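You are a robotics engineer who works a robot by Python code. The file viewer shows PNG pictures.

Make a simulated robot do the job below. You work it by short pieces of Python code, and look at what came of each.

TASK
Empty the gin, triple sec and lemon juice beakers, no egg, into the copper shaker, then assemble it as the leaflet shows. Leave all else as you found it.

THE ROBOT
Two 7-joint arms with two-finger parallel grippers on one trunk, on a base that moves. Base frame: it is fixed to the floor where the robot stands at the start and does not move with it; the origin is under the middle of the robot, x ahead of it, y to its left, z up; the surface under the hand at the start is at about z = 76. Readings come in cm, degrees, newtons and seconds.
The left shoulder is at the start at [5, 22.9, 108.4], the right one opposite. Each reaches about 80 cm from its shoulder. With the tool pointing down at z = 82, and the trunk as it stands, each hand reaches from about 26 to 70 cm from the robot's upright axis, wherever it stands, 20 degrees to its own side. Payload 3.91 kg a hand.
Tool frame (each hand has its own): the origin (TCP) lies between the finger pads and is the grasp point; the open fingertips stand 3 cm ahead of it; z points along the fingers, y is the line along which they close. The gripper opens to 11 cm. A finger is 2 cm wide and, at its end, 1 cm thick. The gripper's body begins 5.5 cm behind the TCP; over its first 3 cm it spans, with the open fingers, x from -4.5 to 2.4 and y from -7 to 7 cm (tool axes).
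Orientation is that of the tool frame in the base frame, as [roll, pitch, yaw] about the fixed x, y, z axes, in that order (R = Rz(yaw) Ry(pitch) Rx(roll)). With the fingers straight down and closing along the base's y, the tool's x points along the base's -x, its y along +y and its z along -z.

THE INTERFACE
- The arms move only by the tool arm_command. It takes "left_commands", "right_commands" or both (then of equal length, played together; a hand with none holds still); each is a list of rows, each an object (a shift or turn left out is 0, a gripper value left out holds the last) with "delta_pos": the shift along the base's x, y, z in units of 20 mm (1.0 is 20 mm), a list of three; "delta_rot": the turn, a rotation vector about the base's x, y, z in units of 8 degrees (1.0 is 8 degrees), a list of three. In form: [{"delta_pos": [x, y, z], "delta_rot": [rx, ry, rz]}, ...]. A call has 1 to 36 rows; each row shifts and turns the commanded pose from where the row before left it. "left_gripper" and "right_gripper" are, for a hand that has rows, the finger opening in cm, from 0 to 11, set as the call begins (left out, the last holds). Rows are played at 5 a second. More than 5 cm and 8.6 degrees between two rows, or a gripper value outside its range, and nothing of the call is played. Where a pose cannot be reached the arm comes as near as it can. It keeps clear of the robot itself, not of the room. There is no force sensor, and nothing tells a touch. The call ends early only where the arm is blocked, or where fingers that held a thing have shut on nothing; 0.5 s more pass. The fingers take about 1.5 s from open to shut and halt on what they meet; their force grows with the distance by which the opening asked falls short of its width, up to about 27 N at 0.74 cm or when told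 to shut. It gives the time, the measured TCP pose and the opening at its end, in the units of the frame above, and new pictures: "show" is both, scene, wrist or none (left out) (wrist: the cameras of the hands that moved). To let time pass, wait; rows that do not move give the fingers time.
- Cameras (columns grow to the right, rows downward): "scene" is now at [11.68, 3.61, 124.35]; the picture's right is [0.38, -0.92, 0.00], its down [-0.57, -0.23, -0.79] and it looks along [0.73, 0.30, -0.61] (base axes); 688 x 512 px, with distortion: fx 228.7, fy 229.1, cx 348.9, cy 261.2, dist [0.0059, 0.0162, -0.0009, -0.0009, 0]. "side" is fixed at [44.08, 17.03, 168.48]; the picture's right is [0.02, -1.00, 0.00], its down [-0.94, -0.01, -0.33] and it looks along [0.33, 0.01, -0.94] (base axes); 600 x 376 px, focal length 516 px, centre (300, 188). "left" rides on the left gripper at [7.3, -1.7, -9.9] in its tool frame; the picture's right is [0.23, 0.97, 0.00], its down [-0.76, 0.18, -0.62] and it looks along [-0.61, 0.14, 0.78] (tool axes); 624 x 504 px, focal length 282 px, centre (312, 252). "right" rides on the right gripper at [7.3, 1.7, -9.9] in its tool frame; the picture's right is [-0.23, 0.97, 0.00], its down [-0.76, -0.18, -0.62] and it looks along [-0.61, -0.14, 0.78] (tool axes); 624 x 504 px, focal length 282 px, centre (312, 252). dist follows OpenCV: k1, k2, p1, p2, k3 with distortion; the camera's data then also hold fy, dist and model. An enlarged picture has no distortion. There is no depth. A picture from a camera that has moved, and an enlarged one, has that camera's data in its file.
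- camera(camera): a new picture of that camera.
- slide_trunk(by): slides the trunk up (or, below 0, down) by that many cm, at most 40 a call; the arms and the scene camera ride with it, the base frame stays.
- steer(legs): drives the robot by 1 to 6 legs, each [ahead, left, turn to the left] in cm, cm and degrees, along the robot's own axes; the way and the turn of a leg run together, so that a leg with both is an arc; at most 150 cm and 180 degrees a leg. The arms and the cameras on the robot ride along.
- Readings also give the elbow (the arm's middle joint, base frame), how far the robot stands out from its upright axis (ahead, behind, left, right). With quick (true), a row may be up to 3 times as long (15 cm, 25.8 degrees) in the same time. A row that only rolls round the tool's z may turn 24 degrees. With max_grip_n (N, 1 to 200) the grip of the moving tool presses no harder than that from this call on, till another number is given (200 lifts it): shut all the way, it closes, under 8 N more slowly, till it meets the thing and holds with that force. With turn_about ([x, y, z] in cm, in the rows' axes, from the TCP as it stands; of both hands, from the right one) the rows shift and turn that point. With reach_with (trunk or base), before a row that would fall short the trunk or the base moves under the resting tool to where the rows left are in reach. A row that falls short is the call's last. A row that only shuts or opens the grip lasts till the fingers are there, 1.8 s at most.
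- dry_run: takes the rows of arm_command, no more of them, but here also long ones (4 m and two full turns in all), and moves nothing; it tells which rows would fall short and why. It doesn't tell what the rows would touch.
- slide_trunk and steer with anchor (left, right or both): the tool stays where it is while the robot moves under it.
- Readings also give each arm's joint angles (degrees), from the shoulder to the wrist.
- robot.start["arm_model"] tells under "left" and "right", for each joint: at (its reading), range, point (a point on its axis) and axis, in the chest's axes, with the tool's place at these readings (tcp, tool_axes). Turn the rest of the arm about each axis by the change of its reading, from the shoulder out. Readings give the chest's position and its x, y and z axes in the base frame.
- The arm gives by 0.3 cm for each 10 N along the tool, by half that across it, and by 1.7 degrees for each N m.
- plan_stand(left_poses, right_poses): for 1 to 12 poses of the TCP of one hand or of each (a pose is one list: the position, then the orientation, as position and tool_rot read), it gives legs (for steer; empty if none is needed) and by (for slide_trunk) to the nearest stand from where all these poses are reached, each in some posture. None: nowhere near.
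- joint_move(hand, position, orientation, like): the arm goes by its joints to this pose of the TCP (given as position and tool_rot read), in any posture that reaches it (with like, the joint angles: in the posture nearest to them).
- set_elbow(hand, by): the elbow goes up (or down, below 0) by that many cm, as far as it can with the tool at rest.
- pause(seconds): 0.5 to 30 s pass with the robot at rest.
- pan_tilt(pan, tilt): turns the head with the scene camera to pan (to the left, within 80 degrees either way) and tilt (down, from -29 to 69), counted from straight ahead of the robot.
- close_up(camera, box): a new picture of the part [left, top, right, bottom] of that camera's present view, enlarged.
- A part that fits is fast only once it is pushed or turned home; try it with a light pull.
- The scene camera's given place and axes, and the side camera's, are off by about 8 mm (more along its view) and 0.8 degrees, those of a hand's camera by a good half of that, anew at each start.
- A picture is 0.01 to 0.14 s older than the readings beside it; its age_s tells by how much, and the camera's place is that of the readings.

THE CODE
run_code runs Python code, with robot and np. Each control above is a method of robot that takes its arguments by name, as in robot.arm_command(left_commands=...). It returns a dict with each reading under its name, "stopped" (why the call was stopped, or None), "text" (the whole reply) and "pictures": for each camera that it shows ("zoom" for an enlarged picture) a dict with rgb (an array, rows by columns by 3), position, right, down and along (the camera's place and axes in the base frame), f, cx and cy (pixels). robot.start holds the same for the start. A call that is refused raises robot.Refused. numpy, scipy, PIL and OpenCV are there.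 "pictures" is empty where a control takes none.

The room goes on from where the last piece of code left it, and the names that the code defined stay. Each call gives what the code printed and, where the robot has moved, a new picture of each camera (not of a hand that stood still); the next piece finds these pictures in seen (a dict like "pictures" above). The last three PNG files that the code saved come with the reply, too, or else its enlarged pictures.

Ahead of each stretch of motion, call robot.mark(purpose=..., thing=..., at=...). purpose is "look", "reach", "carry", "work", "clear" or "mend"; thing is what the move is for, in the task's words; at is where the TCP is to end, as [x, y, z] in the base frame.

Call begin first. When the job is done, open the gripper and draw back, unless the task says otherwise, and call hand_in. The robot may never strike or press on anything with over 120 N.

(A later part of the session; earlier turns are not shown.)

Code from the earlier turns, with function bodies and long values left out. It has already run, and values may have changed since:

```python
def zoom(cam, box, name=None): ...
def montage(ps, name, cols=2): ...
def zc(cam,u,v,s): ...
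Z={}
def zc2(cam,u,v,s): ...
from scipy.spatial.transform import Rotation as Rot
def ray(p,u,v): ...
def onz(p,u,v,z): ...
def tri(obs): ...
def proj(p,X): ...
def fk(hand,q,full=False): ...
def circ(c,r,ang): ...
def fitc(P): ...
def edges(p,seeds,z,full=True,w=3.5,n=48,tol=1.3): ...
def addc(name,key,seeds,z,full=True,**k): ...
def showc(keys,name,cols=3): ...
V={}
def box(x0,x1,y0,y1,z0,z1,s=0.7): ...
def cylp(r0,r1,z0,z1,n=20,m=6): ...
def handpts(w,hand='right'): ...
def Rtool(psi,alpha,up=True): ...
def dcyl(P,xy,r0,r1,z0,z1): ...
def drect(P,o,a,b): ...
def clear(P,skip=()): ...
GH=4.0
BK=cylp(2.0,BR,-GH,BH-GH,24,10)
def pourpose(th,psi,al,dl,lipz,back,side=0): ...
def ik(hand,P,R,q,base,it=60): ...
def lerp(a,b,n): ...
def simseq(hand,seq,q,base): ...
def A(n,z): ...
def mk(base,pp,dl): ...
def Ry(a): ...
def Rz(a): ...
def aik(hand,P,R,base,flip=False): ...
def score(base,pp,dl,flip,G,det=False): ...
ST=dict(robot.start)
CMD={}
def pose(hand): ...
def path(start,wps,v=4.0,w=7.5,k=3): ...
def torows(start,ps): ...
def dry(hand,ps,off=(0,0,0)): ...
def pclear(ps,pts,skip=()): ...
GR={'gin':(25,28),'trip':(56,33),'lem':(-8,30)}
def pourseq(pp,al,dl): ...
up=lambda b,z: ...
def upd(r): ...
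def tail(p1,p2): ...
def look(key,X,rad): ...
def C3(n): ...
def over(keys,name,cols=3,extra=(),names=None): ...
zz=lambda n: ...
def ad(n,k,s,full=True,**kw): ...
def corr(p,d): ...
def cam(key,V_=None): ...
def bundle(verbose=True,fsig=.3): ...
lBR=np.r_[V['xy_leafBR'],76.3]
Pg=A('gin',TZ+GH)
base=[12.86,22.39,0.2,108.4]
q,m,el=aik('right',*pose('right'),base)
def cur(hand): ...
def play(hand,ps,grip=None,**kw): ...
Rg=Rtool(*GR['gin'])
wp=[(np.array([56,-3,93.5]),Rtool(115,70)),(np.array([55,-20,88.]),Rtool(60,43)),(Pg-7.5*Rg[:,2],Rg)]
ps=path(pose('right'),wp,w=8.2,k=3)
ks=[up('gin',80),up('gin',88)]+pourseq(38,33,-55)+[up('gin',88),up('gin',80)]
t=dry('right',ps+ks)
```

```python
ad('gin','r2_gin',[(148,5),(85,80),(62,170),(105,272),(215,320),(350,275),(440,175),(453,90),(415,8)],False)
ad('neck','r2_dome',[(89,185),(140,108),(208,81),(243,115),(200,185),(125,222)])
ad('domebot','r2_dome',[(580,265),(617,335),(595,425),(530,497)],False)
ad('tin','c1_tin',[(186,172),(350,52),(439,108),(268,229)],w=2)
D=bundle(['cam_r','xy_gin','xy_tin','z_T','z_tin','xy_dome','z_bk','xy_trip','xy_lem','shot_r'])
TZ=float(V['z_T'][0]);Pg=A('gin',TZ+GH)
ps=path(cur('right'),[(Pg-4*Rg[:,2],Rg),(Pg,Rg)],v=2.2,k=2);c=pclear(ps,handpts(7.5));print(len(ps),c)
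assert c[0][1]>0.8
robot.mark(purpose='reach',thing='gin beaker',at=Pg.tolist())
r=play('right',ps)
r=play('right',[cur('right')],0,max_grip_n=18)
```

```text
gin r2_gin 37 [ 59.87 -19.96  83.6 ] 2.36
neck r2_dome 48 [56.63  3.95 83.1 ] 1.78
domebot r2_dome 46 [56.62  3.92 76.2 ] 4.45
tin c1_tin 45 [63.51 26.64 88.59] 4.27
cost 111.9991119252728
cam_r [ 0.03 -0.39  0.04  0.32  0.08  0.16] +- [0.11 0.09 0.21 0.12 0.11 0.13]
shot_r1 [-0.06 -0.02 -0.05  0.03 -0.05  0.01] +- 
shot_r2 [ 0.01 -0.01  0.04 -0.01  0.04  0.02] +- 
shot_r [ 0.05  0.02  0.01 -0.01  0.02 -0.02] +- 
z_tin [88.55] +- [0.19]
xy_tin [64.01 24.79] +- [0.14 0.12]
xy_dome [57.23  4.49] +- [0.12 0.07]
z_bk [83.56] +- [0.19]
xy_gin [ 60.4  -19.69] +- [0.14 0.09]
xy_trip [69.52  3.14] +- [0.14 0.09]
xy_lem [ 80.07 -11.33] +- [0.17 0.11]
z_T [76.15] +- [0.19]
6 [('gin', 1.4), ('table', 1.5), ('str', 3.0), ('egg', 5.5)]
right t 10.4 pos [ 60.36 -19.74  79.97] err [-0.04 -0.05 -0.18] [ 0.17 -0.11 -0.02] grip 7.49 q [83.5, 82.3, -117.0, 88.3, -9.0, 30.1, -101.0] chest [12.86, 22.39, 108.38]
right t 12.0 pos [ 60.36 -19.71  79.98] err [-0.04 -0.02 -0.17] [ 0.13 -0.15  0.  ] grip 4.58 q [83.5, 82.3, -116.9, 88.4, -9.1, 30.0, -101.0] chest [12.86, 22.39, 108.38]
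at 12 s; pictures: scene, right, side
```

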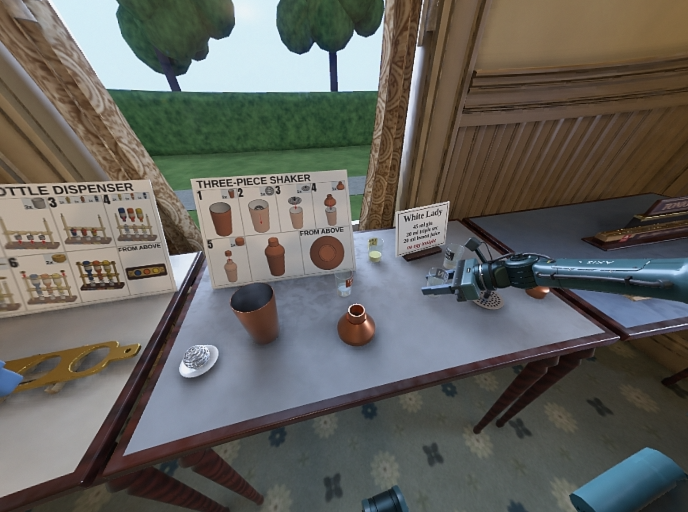

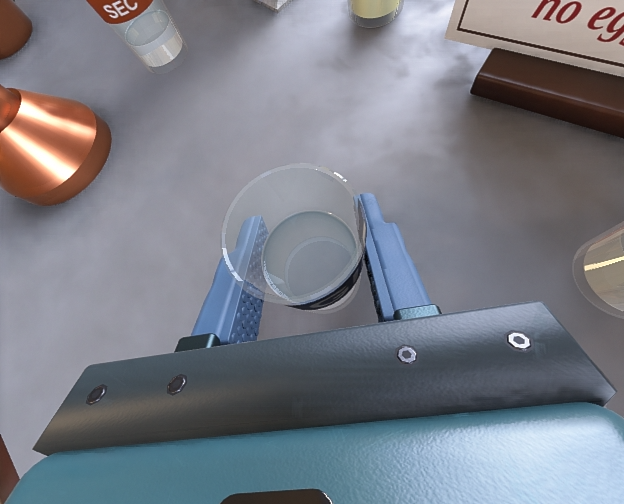

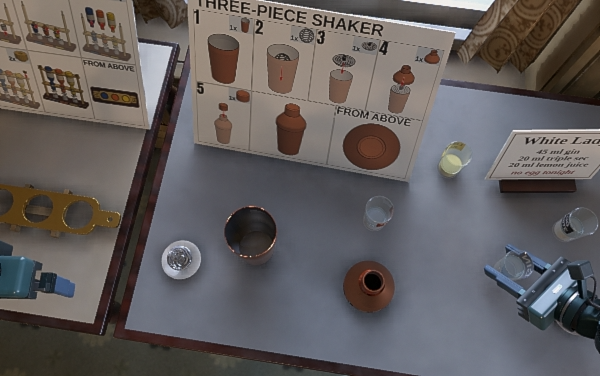

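```python
LZ=lambda th:np.interp(th,[0,15,30,45,60,75,90,105,125],[9,8.7,7.6,6.2,4.9,3.7,2.6,2.4,2.6])
def pp_(th,psi,al,dl): return pourpose(th,psi,al,dl,LZ(th),1.6)[:2]
def held(b): return np.r_[handpts(4.6),BK@Rtool(*GR[b])]
PAR=(38,33,-55)
ps=path(cur('right'),[(A('gin',85),Rg,2.2),(np.array([60.3,-12,91.5]),Rg,3),(np.array([60.2,10,94.3]),Rtool(38,33),3.5),(*pp_(10,*PAR),2.8)],k=4)
pour=[pp_(t,*PAR) for t in np.arange(10,121,10)]
print(len(ps),pclear(ps,held('gin'),['gin','table']),pclear(pour,held('gin'),['gin']))
t=dry('right',ps[::2]+pour);print(t)
assert t.startswith('every') and pclear(ps,held('gin'),['gin','table'])[0][1]>1
robot.mark(purpose='carry',thing='gin beaker',at=ps[-1][0].tolist())
r=play('right',ps)
```

```text
22 [('tin', 1.5), ('str', 3.2), ('egg', 5.6), ('dome', 6.2)] [('tin', 0.9), ('trip', 8.7), ('table', 9.7), ('leaf', 12.0)]
every row is in reach
right t 16.8 pos [59.59 25.99 94.34] err [-0.05 -0.14 -0.09] [ 0.14 -0.03  0.09] grip 4.58 q [94.0, 29.1, -99.0, 117.4, -135.5, 49.6, 74.3] chest [12.99, 22.4, 108.55]
at 17 s; pictures: scene, right, side
```

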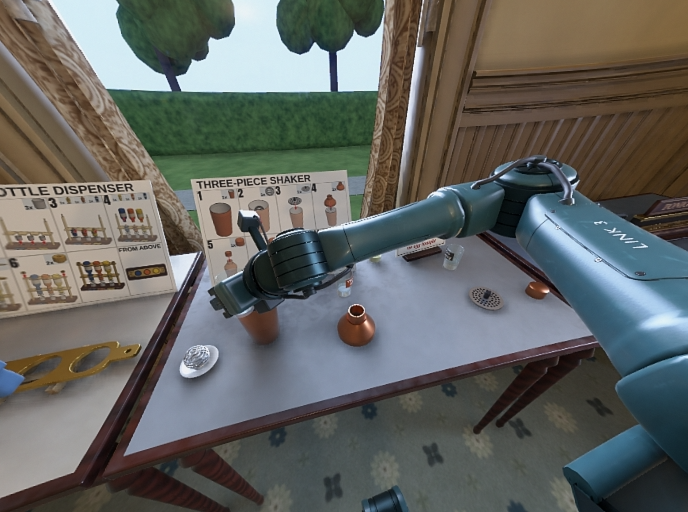

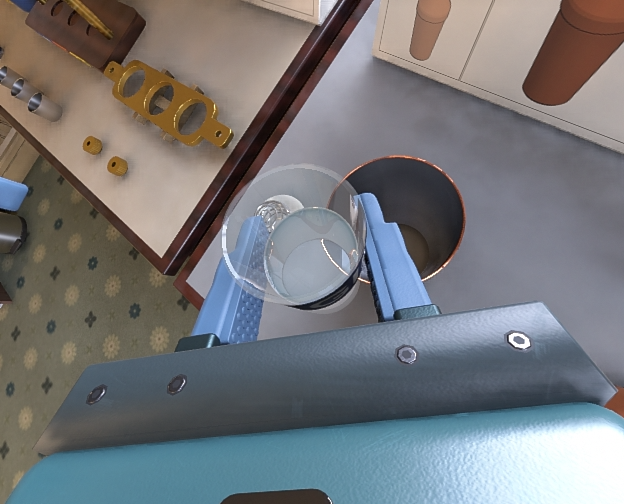

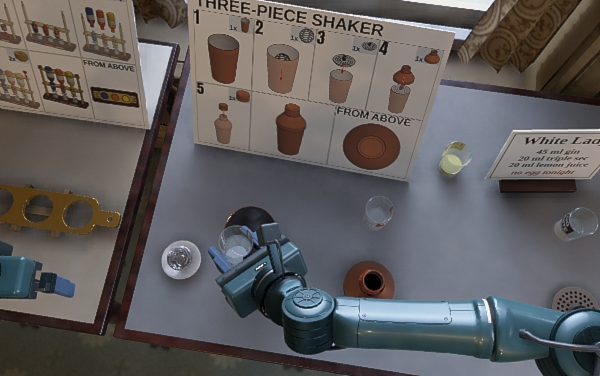

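```python
look('r3_tin',A('tin',88.5),6.5)
LZ=lambda th:np.interp(th,[0,15,30,45,60,75,90,105,125],[9,8.7,7.8,6.5,5.2,4.0,2.9,2.6,2.8])
H=held('gin')
ths=[13,18,24,30,36,41,45]+list(np.arange(48,97,3.))+[100,104,108,111,112,112,112,112]
ps=[pp_(t,*PAR) for t in ths];cl=[clear(H@R.T+P)['tin'] for P,R in ps];print(len(ps),cl)
assert min(cl)>=1
robot.mark(purpose='work',thing='pour the gin into the shaker',at=ps[-1][0].tolist())
r=play('right',ps)
look('s_p',A('tin',90),8);look('r4_b',pose('right')[0],6);look('c4_t',A('tin',87),12)
montage([Z[k] for k in('s_p','r4_b','c4_t')],'p1.png',3)
```

```text
32 [1.6, 1.6, 1.7, 2.0, 1.7, 1.4, 1.4, 1.4, 1.4, 1.4, 1.3, 1.3, 1.2, 1.2, 1.2, 1.2, 1.3, 1.4, 1.5, 1.5, 1.6, 1.6, 1.8, 1.9, 2.1, 2.2, 2.4, 2.4, 2.4, 2.4, 2.4, 2.4]
right t 23.2 pos [60.27 25.91 94.51] err [-0.06 -0.01 -0.23] [-0.1  -0.29 -0.1 ] grip 4.57 q [72.4, 21.2, -76.7, 67.7, -32.4, 73.8, 42.3] chest [12.86, 22.31, 108.57]
at 23 s; pictures: scene, right, side
```

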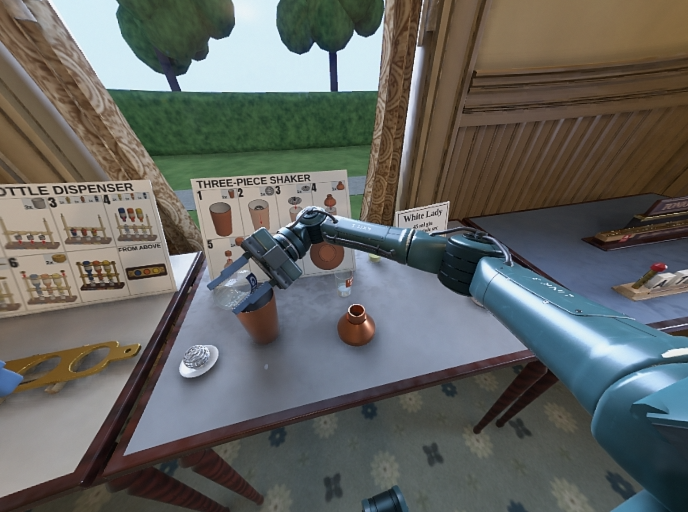

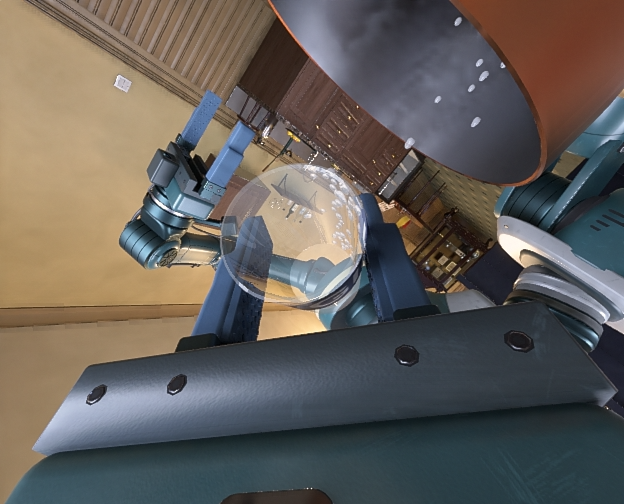

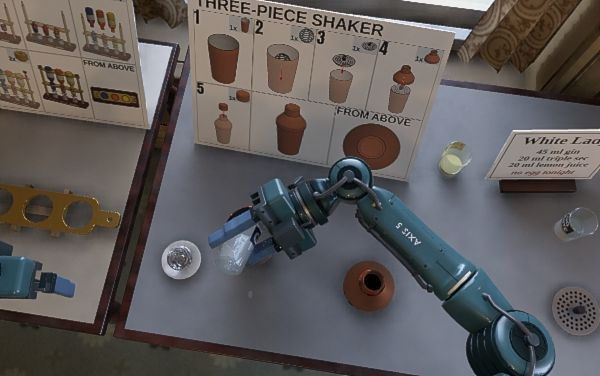

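```python
look('s_p',[58,26,80],10);look('r4_b',pose('right')[0],6);look('c4_t',[58,26,84],12);look('c4_sp',[55,26,76],3)
montage([Z[k] for k in('s_p','r4_b','c4_t','c4_sp')],'p2.png',2)
```

```text
at 23 s; pictures: p2.png
```

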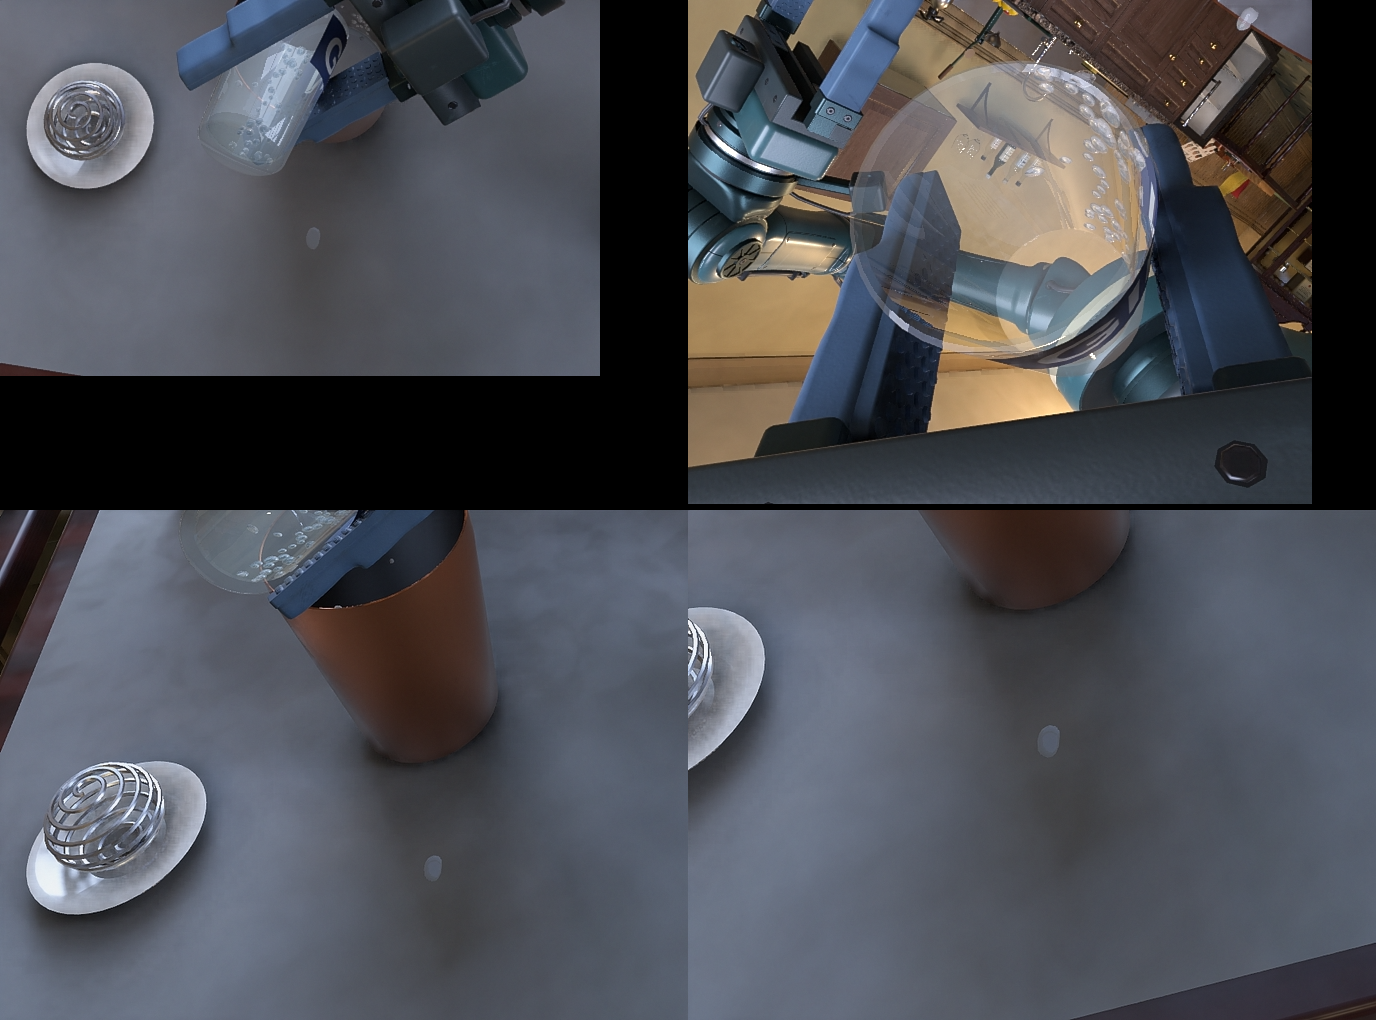

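```python
r=robot.pause(seconds=1.5);print(r['time_s'])
p=robot.camera(camera='right')['pictures']['right']
look('r4_b',pose('right')[0],5)
montage([p,Z['r4_b']],'p3.png',2)
```

```text
24.7
at 25 s; pictures: scene, side, p3.png
```

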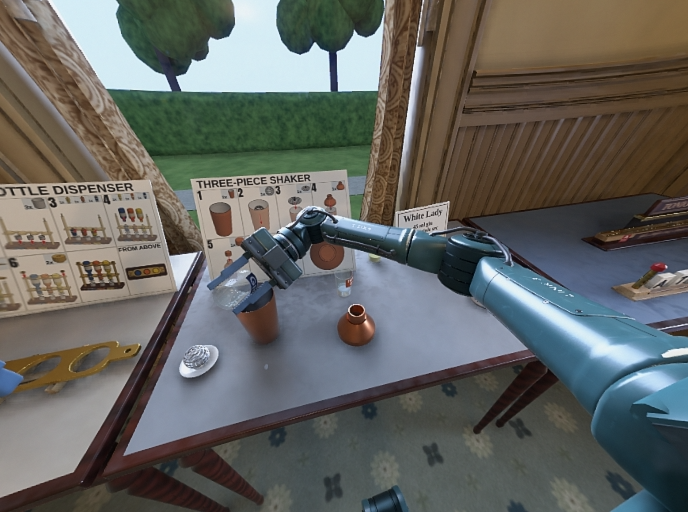

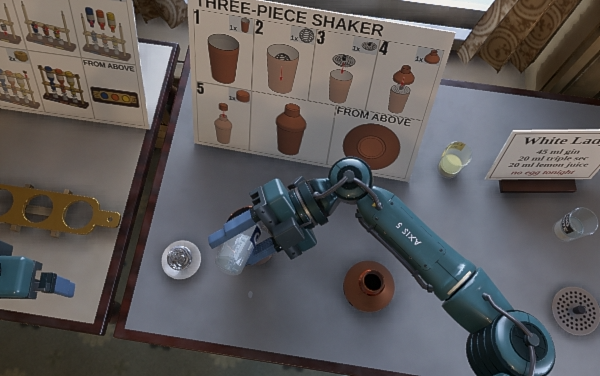

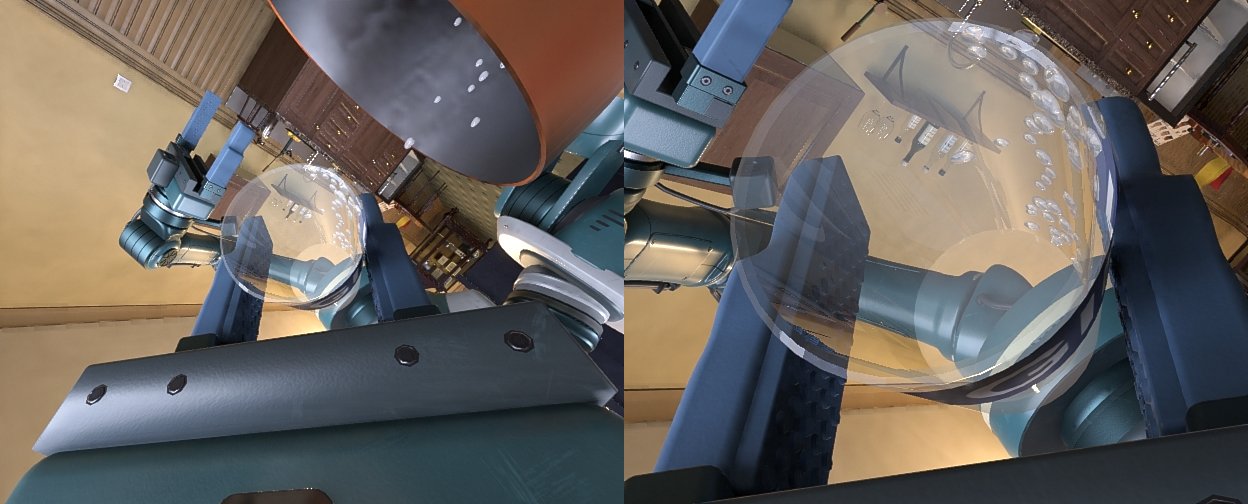

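```python
ps=[pourpose(t,*PAR,z,b)[:2] for t,z,b in((115,2.6,1.5),(120,2.6,1.3),(125,2.6,1.1),(129,2.6,1.0),(131,2.6,1.0),(131,2.6,1.0),(131,2.6,1.0),(131,2.6,1.0),(131,2.6,1.0))]
c=pclear(ps,H,['gin']);t=dry('right',ps);print(c,t)
assert c[0][1]>=1 and t.startswith('every')
robot.mark(purpose='work',thing='pour the gin into the shaker',at=ps[-1][0].tolist())
r=play('right',ps)
look('r5_b',pose('right')[0],5);montage([Z['r5_b']],'p4.png',1)
```

```text
[('tin', 2.1), ('trip', 6.3), ('table', 8.3), ('leaf', 10.2)] every row is in reach
right t 26.6 pos [62.29 25.44 95.18] err [ 0.17  0.07 -0.03] [ 0.13 -0.06 -0.09] grip 4.57 q [68.9, 15.9, -73.8, 54.3, -22.0, 83.4, 47.7] chest [12.86, 22.31, 108.57]
at 27 s; pictures: scene, right, side, p4.png
```

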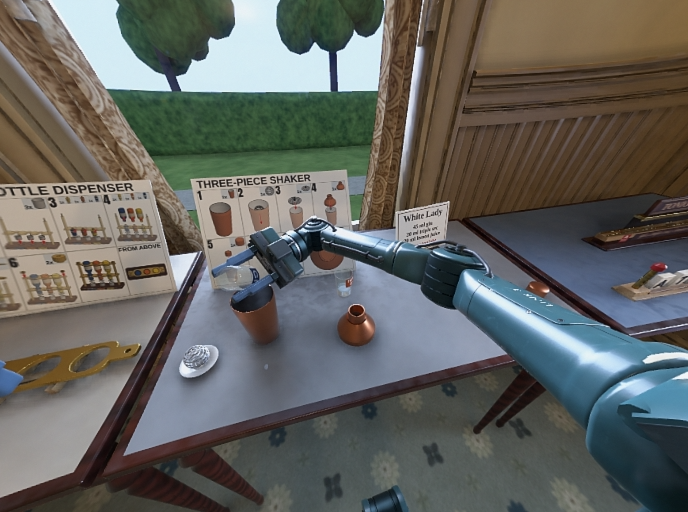

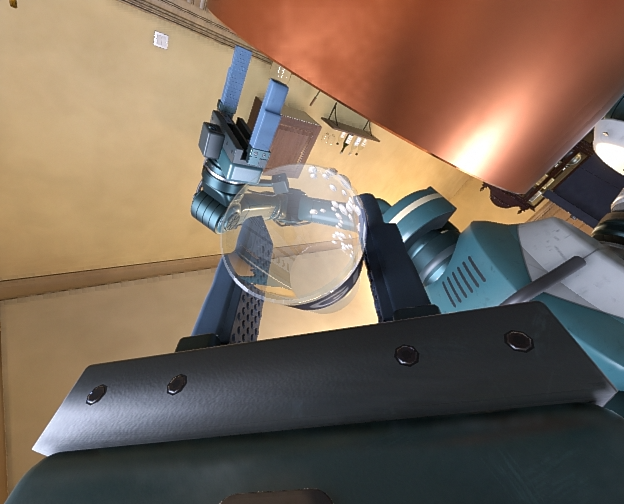

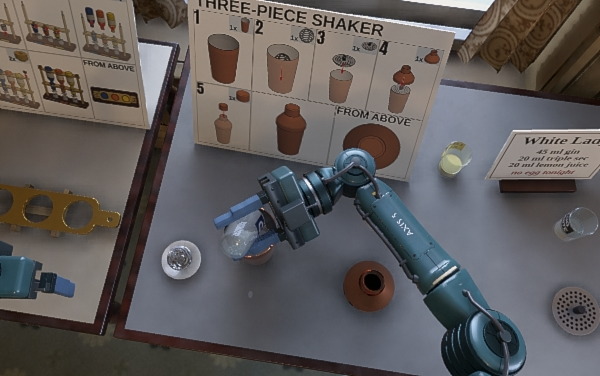

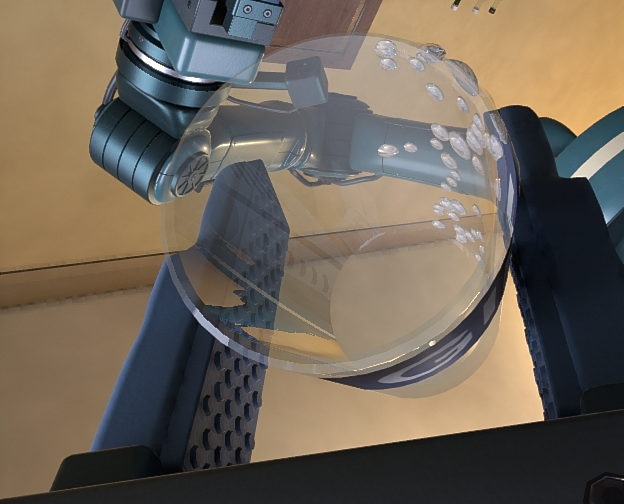

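```python
wp=[pourpose(105,*PAR,4.5,1.0)[:2],pourpose(75,*PAR,7,1.2)[:2],pourpose(50,*PAR,9,1.4)[:2],(np.array([60.3,-4,93]),Rg),(A('gin',87),Rg),(Pg+[0,0,1.5],Rg,2.5),(Pg+[0,0,0.05],Rg,0.9)]
ps=path(cur('right'),wp,v=4,w=8,k=3)
c=pclear(ps,H,['gin','table']);t=dry('right',ps);print(len(ps),c,t)
assert c[0][1]>=1 and t.startswith('every')
robot.mark(purpose='carry',thing='gin beaker',at=Pg.tolist())
r=play('right',ps)
```

```text
29 [('tin', 2.2), ('str', 3.0), ('egg', 5.5), ('trip', 6.7)] every row is in reach
right t 32.9 pos [ 60.4  -19.69  80.29] err [0.   0.   0.09] [ 0.1   0.22 -0.16] grip 4.57 q [69.4, 83.2, -100.5, 88.9, -15.8, 30.2, -95.5] chest [12.86, 22.31, 108.58]
at 33 s; pictures: scene, right, side
```

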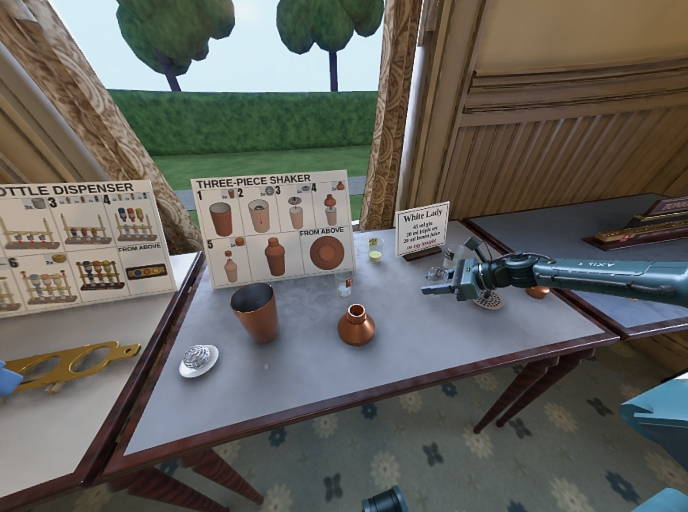

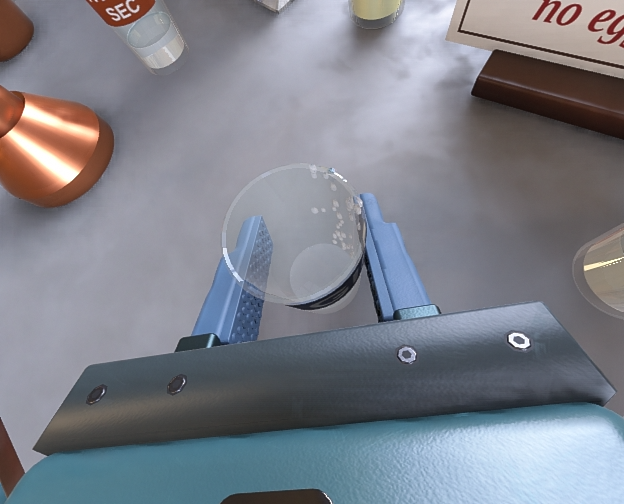

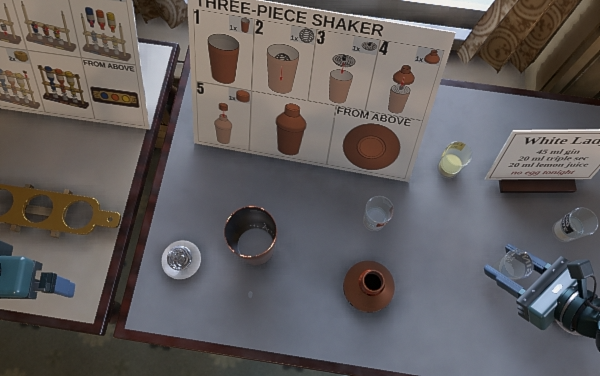

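```python
GR['trip']=(57,37);Rt=Rtool(*GR['trip']);Pt=A('trip',TZ+GH+.1)
st=(Pg+[0,0,-.15],Rg);H7=handpts(7.2)
ps=path(st,[(Pg+[-1,-.9,7.5],Rg,2.6),(np.array([63.5,-8,90]),Rt),(Pt-7.5*Rt[:,2],Rt,3)],v=3.6,k=2)
ps2=path(ps[-1],[(Pt,Rt)],v=2.2,k=2)
dense=lambda s,ps:[x for a,b in zip([s]+ps[:-1],ps) for x in lerp(a,b,3)]
c=pclear(dense(st,ps+ps2),H7);print(len(ps),c)
PAR=(42,37,-55)
t=dry('right',ps+ps2+[up('trip',88)]+[pp_(t,*PAR) for t in range(10,131,20)]);print(t)
assert c[0][1]>=1 and t.startswith('every')
r=play('right',[st])
robot.mark(purpose='clear',thing='gin beaker',at=(Pg+[-1,-.9,7.5]).tolist())
r=play('right',[st],7.2)
robot.mark(purpose='reach',thing='triple sec beaker',at=Pt.tolist())
r=play('right',ps)
look('r6_trip',A('trip',81),5.5);look('r6_tin',A('tin',83),8)
over(['r6_trip','r6_tin'],'p5.png',2)
```

```text
12 [('gin', 1.1), ('trip', 1.3), ('table', 1.5), ('dome', 2.6)]
every row is in reach
right t 33.3 pos [ 60.39 -19.63  80.01] err [-0.01  0.06  0.01] [ 0.1   0.22 -0.16] grip 4.57 q [69.1, 83.0, -100.4, 88.6, -15.2, 30.3, -96.2] chest [12.86, 22.31, 108.59]
right t 34.1 pos [ 60.46 -19.64  79.94] err [ 0.06  0.05 -0.06] [ 0.06  0.18 -0.05] grip 7.25 q [68.8, 82.9, -100.4, 88.4, -14.9, 30.2, -96.5] chest [12.86, 22.31, 108.58]
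right t 36.9 pos [66.3  -1.79 84.72] err [ 0.04  0.09 -0.04] [-0.01 -0.21  0.06] grip 7.25 q [80.0, 64.4, -99.1, 94.8, -52.0, 29.7, -56.3] chest [12.86, 22.31, 108.56]
at 37 s; pictures: scene, right, side, p5.png
```

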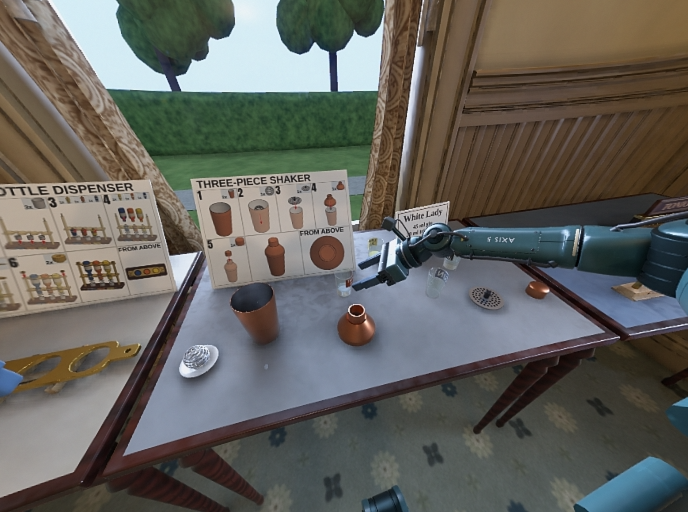

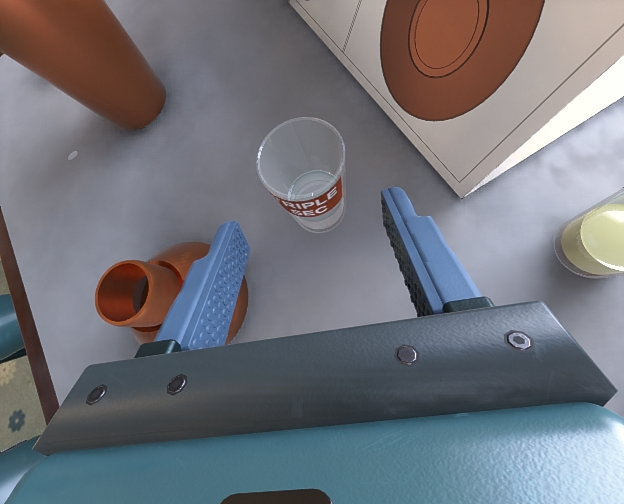

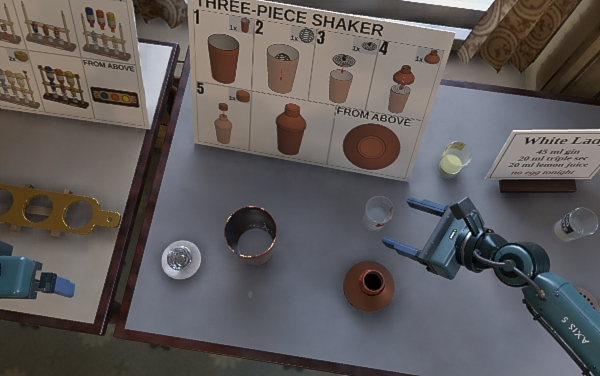

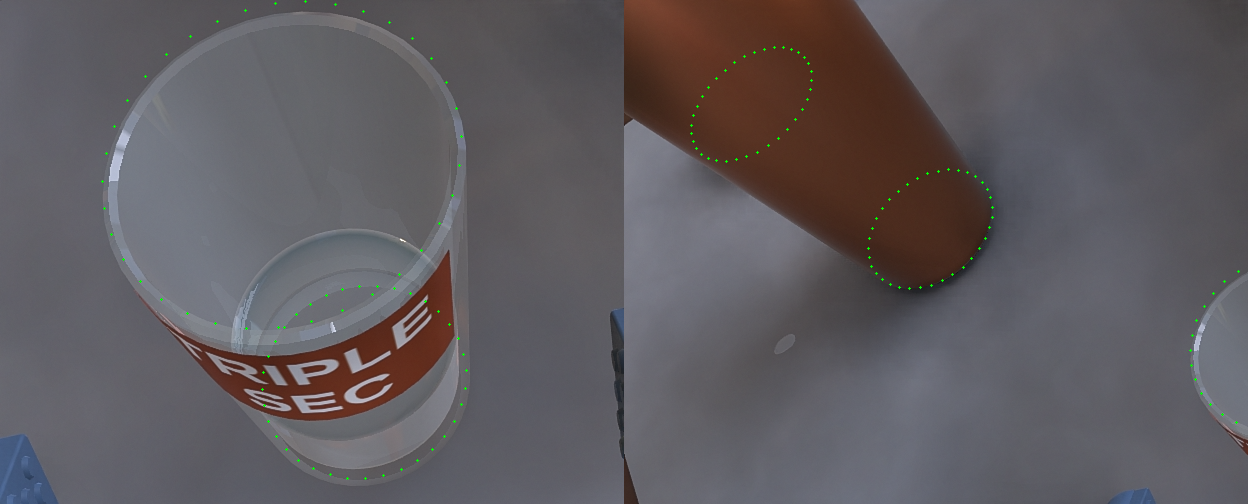

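```python
look('r6_dome',A('dome',83.1),2.6)
PAR=(45,37,-50);H=held('trip');BACK=0.8
def mkLZ(PAR,H,m=1.15):
    ths=np.arange(0,136,5);out=[]
    for th in ths:
        for lz in np.arange(2.0,12,.1):
            P,R,Q=pourpose(th,*PAR,lz,BACK)
            if dcyl(H@R.T+P,V['xy_tin'],3.25,4.25,TZ,88.6)>m: break
        out.append(lz)
    return ths,np.array(out)
TH,LZS=mkLZ(PAR,H);print(LZS)
LZS=np.maximum.accumulate(LZS[::-1])[::-1]
def pp_(th,*PAR): return pourpose(th,*PAR,np.interp(th,TH,LZS),BACK)[:2]
robot.mark(purpose='reach',thing='triple sec beaker',at=Pt.tolist())
r=play('right',ps2)
r=play('right',[cur('right')],0,max_grip_n=18);Pt_meas=pose('right')[0]
assert 4.2<r['right_grip_width']<4.9
ps=path(cur('right'),[(A('trip',86),Rt,2.2),(np.array([66,9,94.5]),Rtool(52,37),3),(*pp_(15,*PAR),3)],k=3)
c=pclear(dense(cur('right'),ps),H,['trip','table']);t=dry('right',ps+[pp_(t,*PAR) for t in range(20,131,10)]);print(len(ps),c,t)
assert c[0][1]>=1 and t.startswith('every')
robot.mark(purpose='carry',thing='triple sec beaker',at=ps[-1][0].tolist())
r=play('right',ps)
```

```text
[8.6 8.6 8.5 8.3 8.1 7.8 7.2 6.9 6.7 6.4 6.  5.6 5.2 5.  4.7 4.3 3.9 3.4 2.8 2.3 2.  2.  2.  2.  2.  2.  2.  2. ]
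right t 38.6 pos [69.51  3.12 80.17] err [-0.01 -0.02 -0.08] [-0.01 -0.21  0.06] grip 7.25 q [74.9, 52.4, -98.9, 85.6, -52.5, 24.4, -56.6] chest [12.86, 22.31, 108.56]
right t 40.0 pos [69.44  3.16 80.17] err [-0.08  0.02 -0.08] [-0.01 -0.21  0.06] grip 4.58 q [75.0, 52.5, -99.0, 85.7, -52.7, 24.4, -56.4] chest [12.86, 22.31, 108.56]
15 [('tin', 1.2), ('dome', 2.6), ('leaf', 5.2), ('gin', 5.3)] every row is in reach
right t 43.4 pos [60.12 25.23 94.23] err [0.11 0.09 0.03] [0.26 0.13 0.4 ] grip 4.58 q [110.9, 26.9, -115.2, 111.1, -107.4, 30.4, 58.7] chest [12.82, 22.44, 108.49]
at 43 s; pictures: scene, right, side, 126_zoom.png
```

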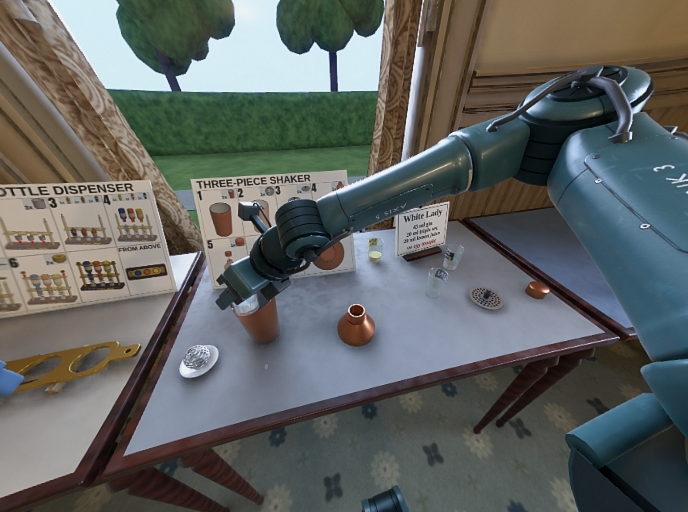

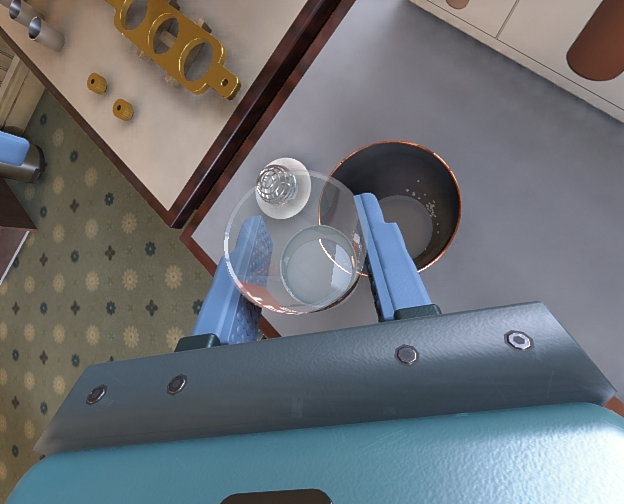

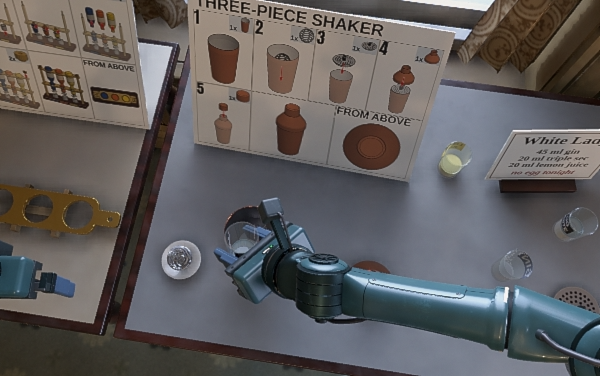

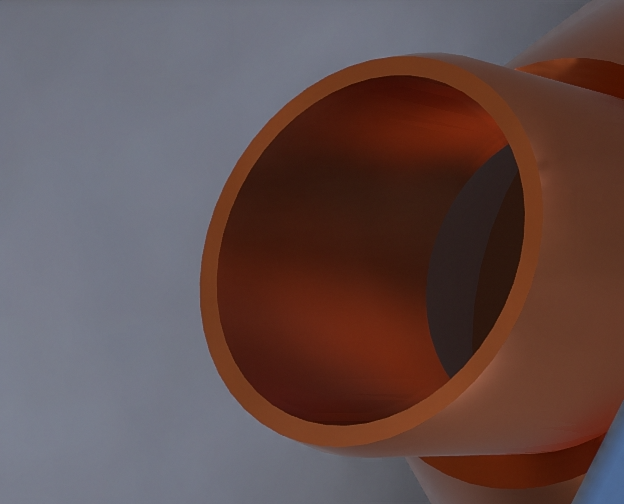

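```python
look('r7_tin',A('tin',88.5),6.5)
ths=[19,25,32,39,46,53,59,64]+list(np.arange(68,101,4.))+[105,111,117,123,127,130,130,130,130,130,130]
ps=[pp_(t,*PAR) for t in ths];c=pclear(ps,H,['trip']);t=dry('right',ps);print(len(ps),c,t)
assert c[0][1]>=1 and t.startswith('every')
robot.mark(purpose='work',thing='pour the triple sec into the shaker',at=ps[-1][0].tolist())
r=play('right',ps)
```

```text
28 [('tin', 1.2), ('leaf', 6.5), ('table', 7.5), ('ball', 12.8)] every row is in reach
right t 49.3 pos [61.99 24.92 94.67] err [-0.18 -0.03  0.08] [-0.22 -0.18 -0.19] grip 4.57 q [78.4, -3.9, -101.1, 16.9, -0.9, 115.1, 38.3] chest [12.97, 22.31, 108.37]
at 49 s; pictures: scene, right, side, 133_zoom.png
```

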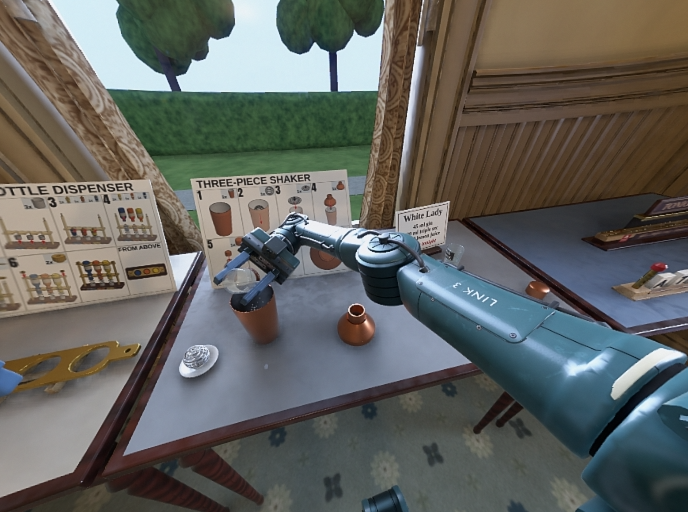

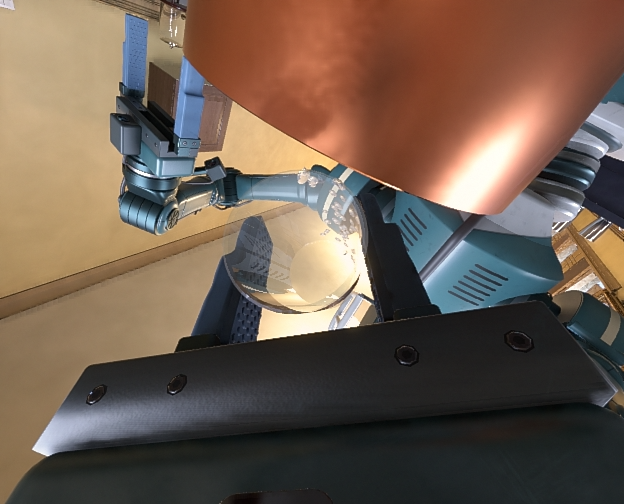

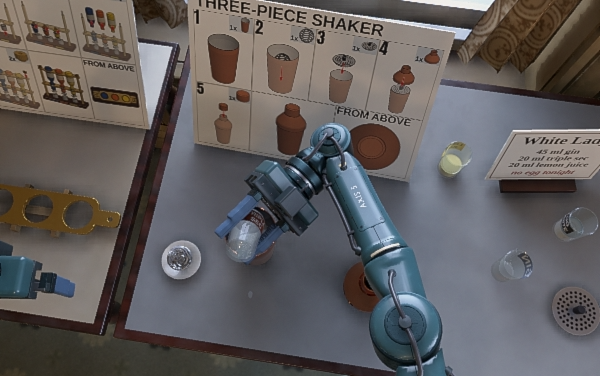

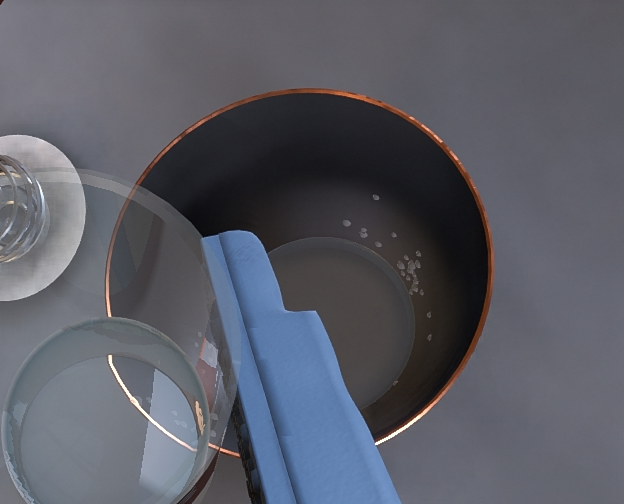

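```python
Pe=np.r_[Pt[:2],Pt_meas[2]-.03]
wp=[pourpose(105,*PAR,4.2,.8)[:2],pourpose(75,*PAR,7,.8)[:2],pourpose(50,*PAR,9,.8)[:2],(np.array([68.5,5.5,91.5]),Rt),(Pe+[0,0,6],Rt,3),(Pe+[0,0,1.3],Rt,2.5),(Pe,Rt,0.8)]
ps=path(cur('right'),wp,v=4,w=8,k=3)
c=pclear(dense(cur('right'),ps),H,['trip','table']);t=dry('right',ps);print(len(ps),c,t)
assert c[0][1]>=1 and t.startswith('every')
robot.mark(purpose='carry',thing='triple sec beaker',at=Pe.tolist())
r=play('right',ps)
look('s_lem2',A('lem',80),10);look('c8_lem',A('lem',80),10)
over(['s_lem2','c8_lem'],'p6.png',2)
```

```text
25 [('tin', 1.8), ('dome', 2.6), ('gin', 5.1), ('leaf', 5.2)] every row is in reach
right t 54.6 pos [69.53  3.11 80.19] err [ 0.01 -0.03  0.05] [-0.03 -0.05 -0.18] grip 4.54 q [76.5, 52.4, -101.2, 85.8, -50.5, 23.5, -57.5] chest [12.95, 22.32, 108.36]
at 55 s; pictures: scene, right, side, p6.png
```

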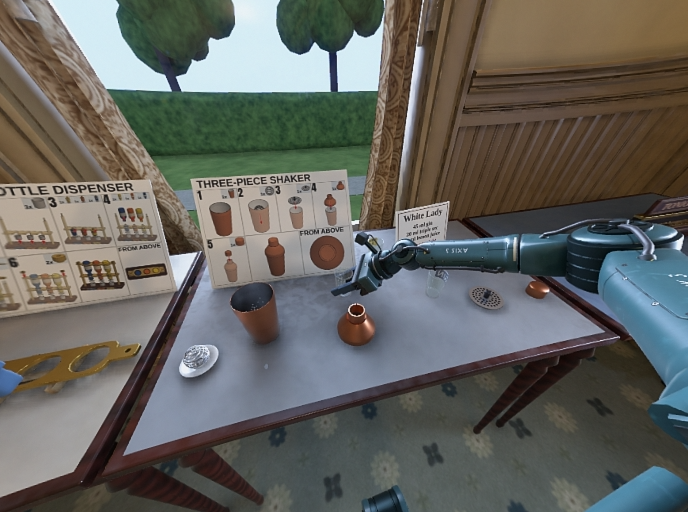

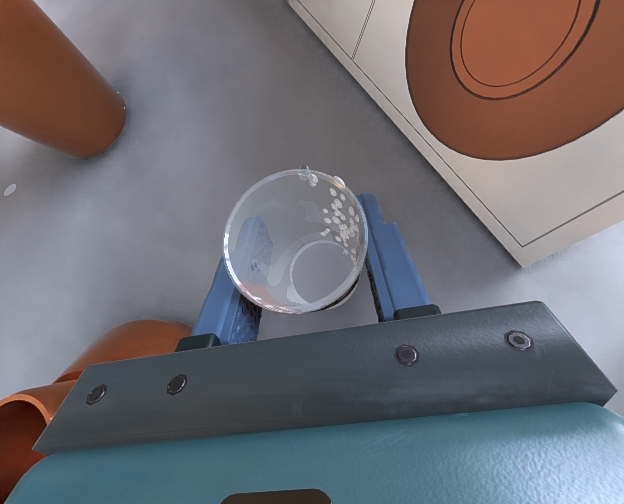

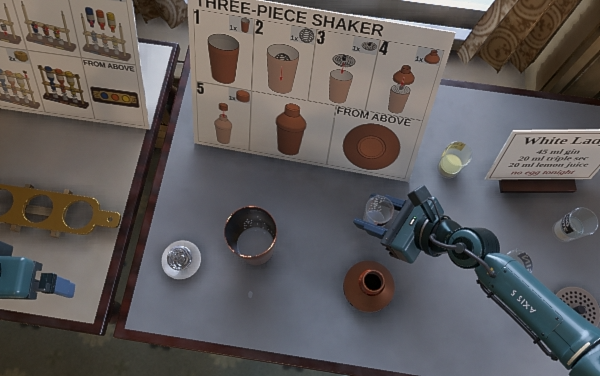

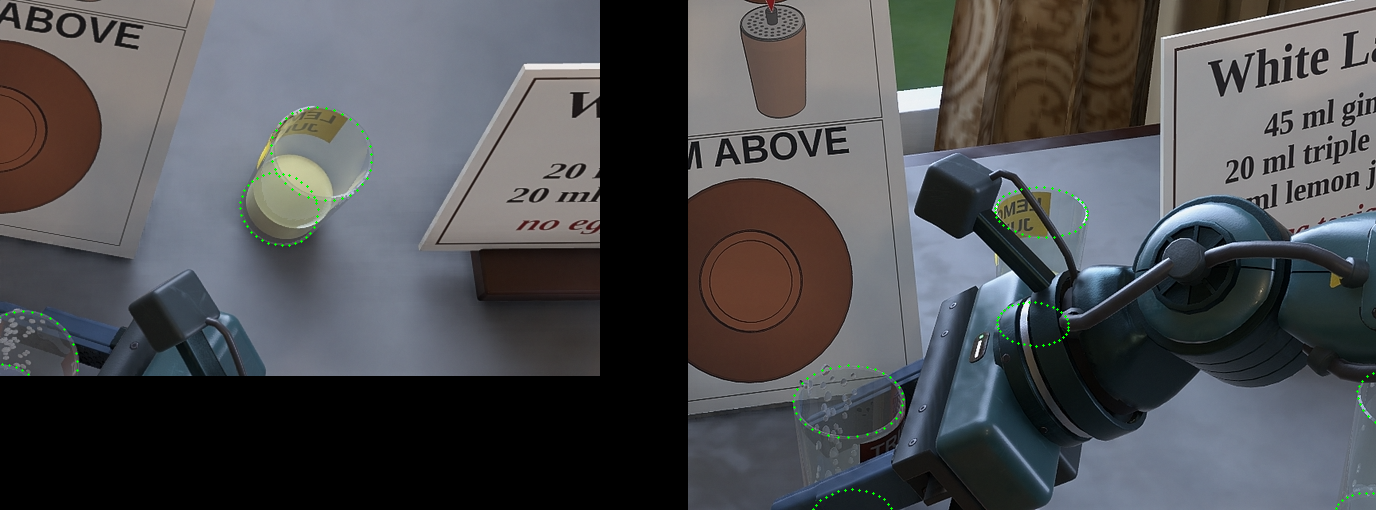

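```python
_clear=clear
def clear(P,skip=()):
    D=_clear(P,skip);bd=np.array([.985,-.172,0]);D['wedge']=round(float(drect(P,lBR+3*bd,14*bd,np.array([0,0,8.]))),1);return dict(sorted(D.items(),key=lambda kv:kv[1]))
GR['lem']=(-5,37);Rl=Rtool(*GR['lem']);Pl=A('lem',TZ+GH+.05);H7=handpts(7.0)
st=cur('right')
ps=path(st,[(st[0]-7*Rt[:,2]+[0,0,1.2],Rt,2.6),(np.array([69.5,-8.5,87.2]),Rtool(12,37)),(Pl-7.5*Rl[:,2],Rl,3)],v=3.6,k=2)
ps2=path(ps[-1],[(Pl,Rl)],v=2.0,k=2)
c=pclear(dense(st,ps+ps2),H7);print(len(ps),c)
PAR=(30,37,-52);H=held('lem');TH,LZS=mkLZ(PAR,H);LZS=np.maximum.accumulate(LZS[::-1])[::-1];print(LZS)
wpc=[(Pl+[-1.5,0,4],Rl,2),(np.array([72,-9,90]),Rtool(5,37),3),(np.array([64,10,94.5]),Rtool(30,37),3.5),(*pp_(15,*PAR),3)]
t=dry('right',ps+ps2[-1:]+wpc+[pp_(t,*PAR) for t in range(30,131,20)]);print(t)
simseq('right',[('0',*st)]+[(str(i),*p[:2]) for i,p in enumerate(ps[3::3]+ps2[-1:]+wpc+[pp_(t,*PAR) for t in (70,130)])],ST['right_joint angles'],base)
assert c[0][1]>=1 and t.startswith('every')
robot.mark(purpose='clear',thing='triple sec beaker',at=ps[3][0].tolist())
r=play('right',[st],7.0)
robot.mark(purpose='reach',thing='lemon juice beaker',at=Pl.tolist())
r=play('right',ps)
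look('r9_lem',A('lem',81),5.5);over(['r9_lem'],'p7.png',1)
```

```text
14 [('trip', 1.1), ('lem', 1.2), ('table', 1.4), ('card', 1.5)]
[8.6 8.6 8.5 8.3 8.1 7.8 7.3 6.9 6.7 6.4 6.  5.6 5.3 4.9 4.7 4.3 3.9 3.3 2.8 2.3 2.  2.  2.  2.  2.  2.  2.  2. ]
every row is in reach
0        [ 72.  64. -88.  95. -61.  32. -48.] 0.0 [ 33. -27. 104.]
1        [ 70.  69. -85. 102. -94.  25.  -7.] 0.0 [ 30. -29. 104.]
2        [  58.   68.  -70.  106. -132.   37.   37.] 0.0 [ 30. -28. 102.]
3        [  52.   57.  -61.   97. -150.   50.   54.] 0.0 [ 33. -26.  98.]
4        [  54.   45.  -63.   75. -151.   42.   49.] 0.0 [ 37. -21.  96.]
5        [  57.   50.  -63.   83. -148.   47.   50.] 0.0 [ 36. -23.  97.]
6        [  57.   62.  -61.  104. -139.   50.   45.] 0.0 [ 32. -27. 101.]
7        [  63.   51.  -63.  122. -134.   60.   41.] 0.0 [ 37. -23. 100.]
8        [  73.   24.  -73.  113. -132.   72.   62.] 0.0 [ 46. -11. 100.]
9        [ 72.  24. -67.  90. -76.  68.  53.] 0.0 [ 46. -12. 100.]
10       [ 63.  14. -62.  54. -33.  86.  53.] 0.0 [46. -6. 95.]
right t 55.3 pos [69.64  3.12 80.08] err [ 0.12 -0.02 -0.06] [-0.03 -0.05 -0.18] grip 6.94 q [76.3, 52.3, -101.1, 85.8, -50.5, 23.5, -57.6] chest [12.97, 22.31, 108.36]
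right t 58.5 pos [ 74.15 -10.95  84.65] err [ 0.05 -0.14 -0.06] [ 0.17 -0.12  0.24] grip 6.94 q [80.1, 58.2, -99.2, 95.5, -150.7, 42.9, 74.5] chest [12.9, 22.46, 108.49]
at 58 s; pictures: scene, right, side, p7.png
```

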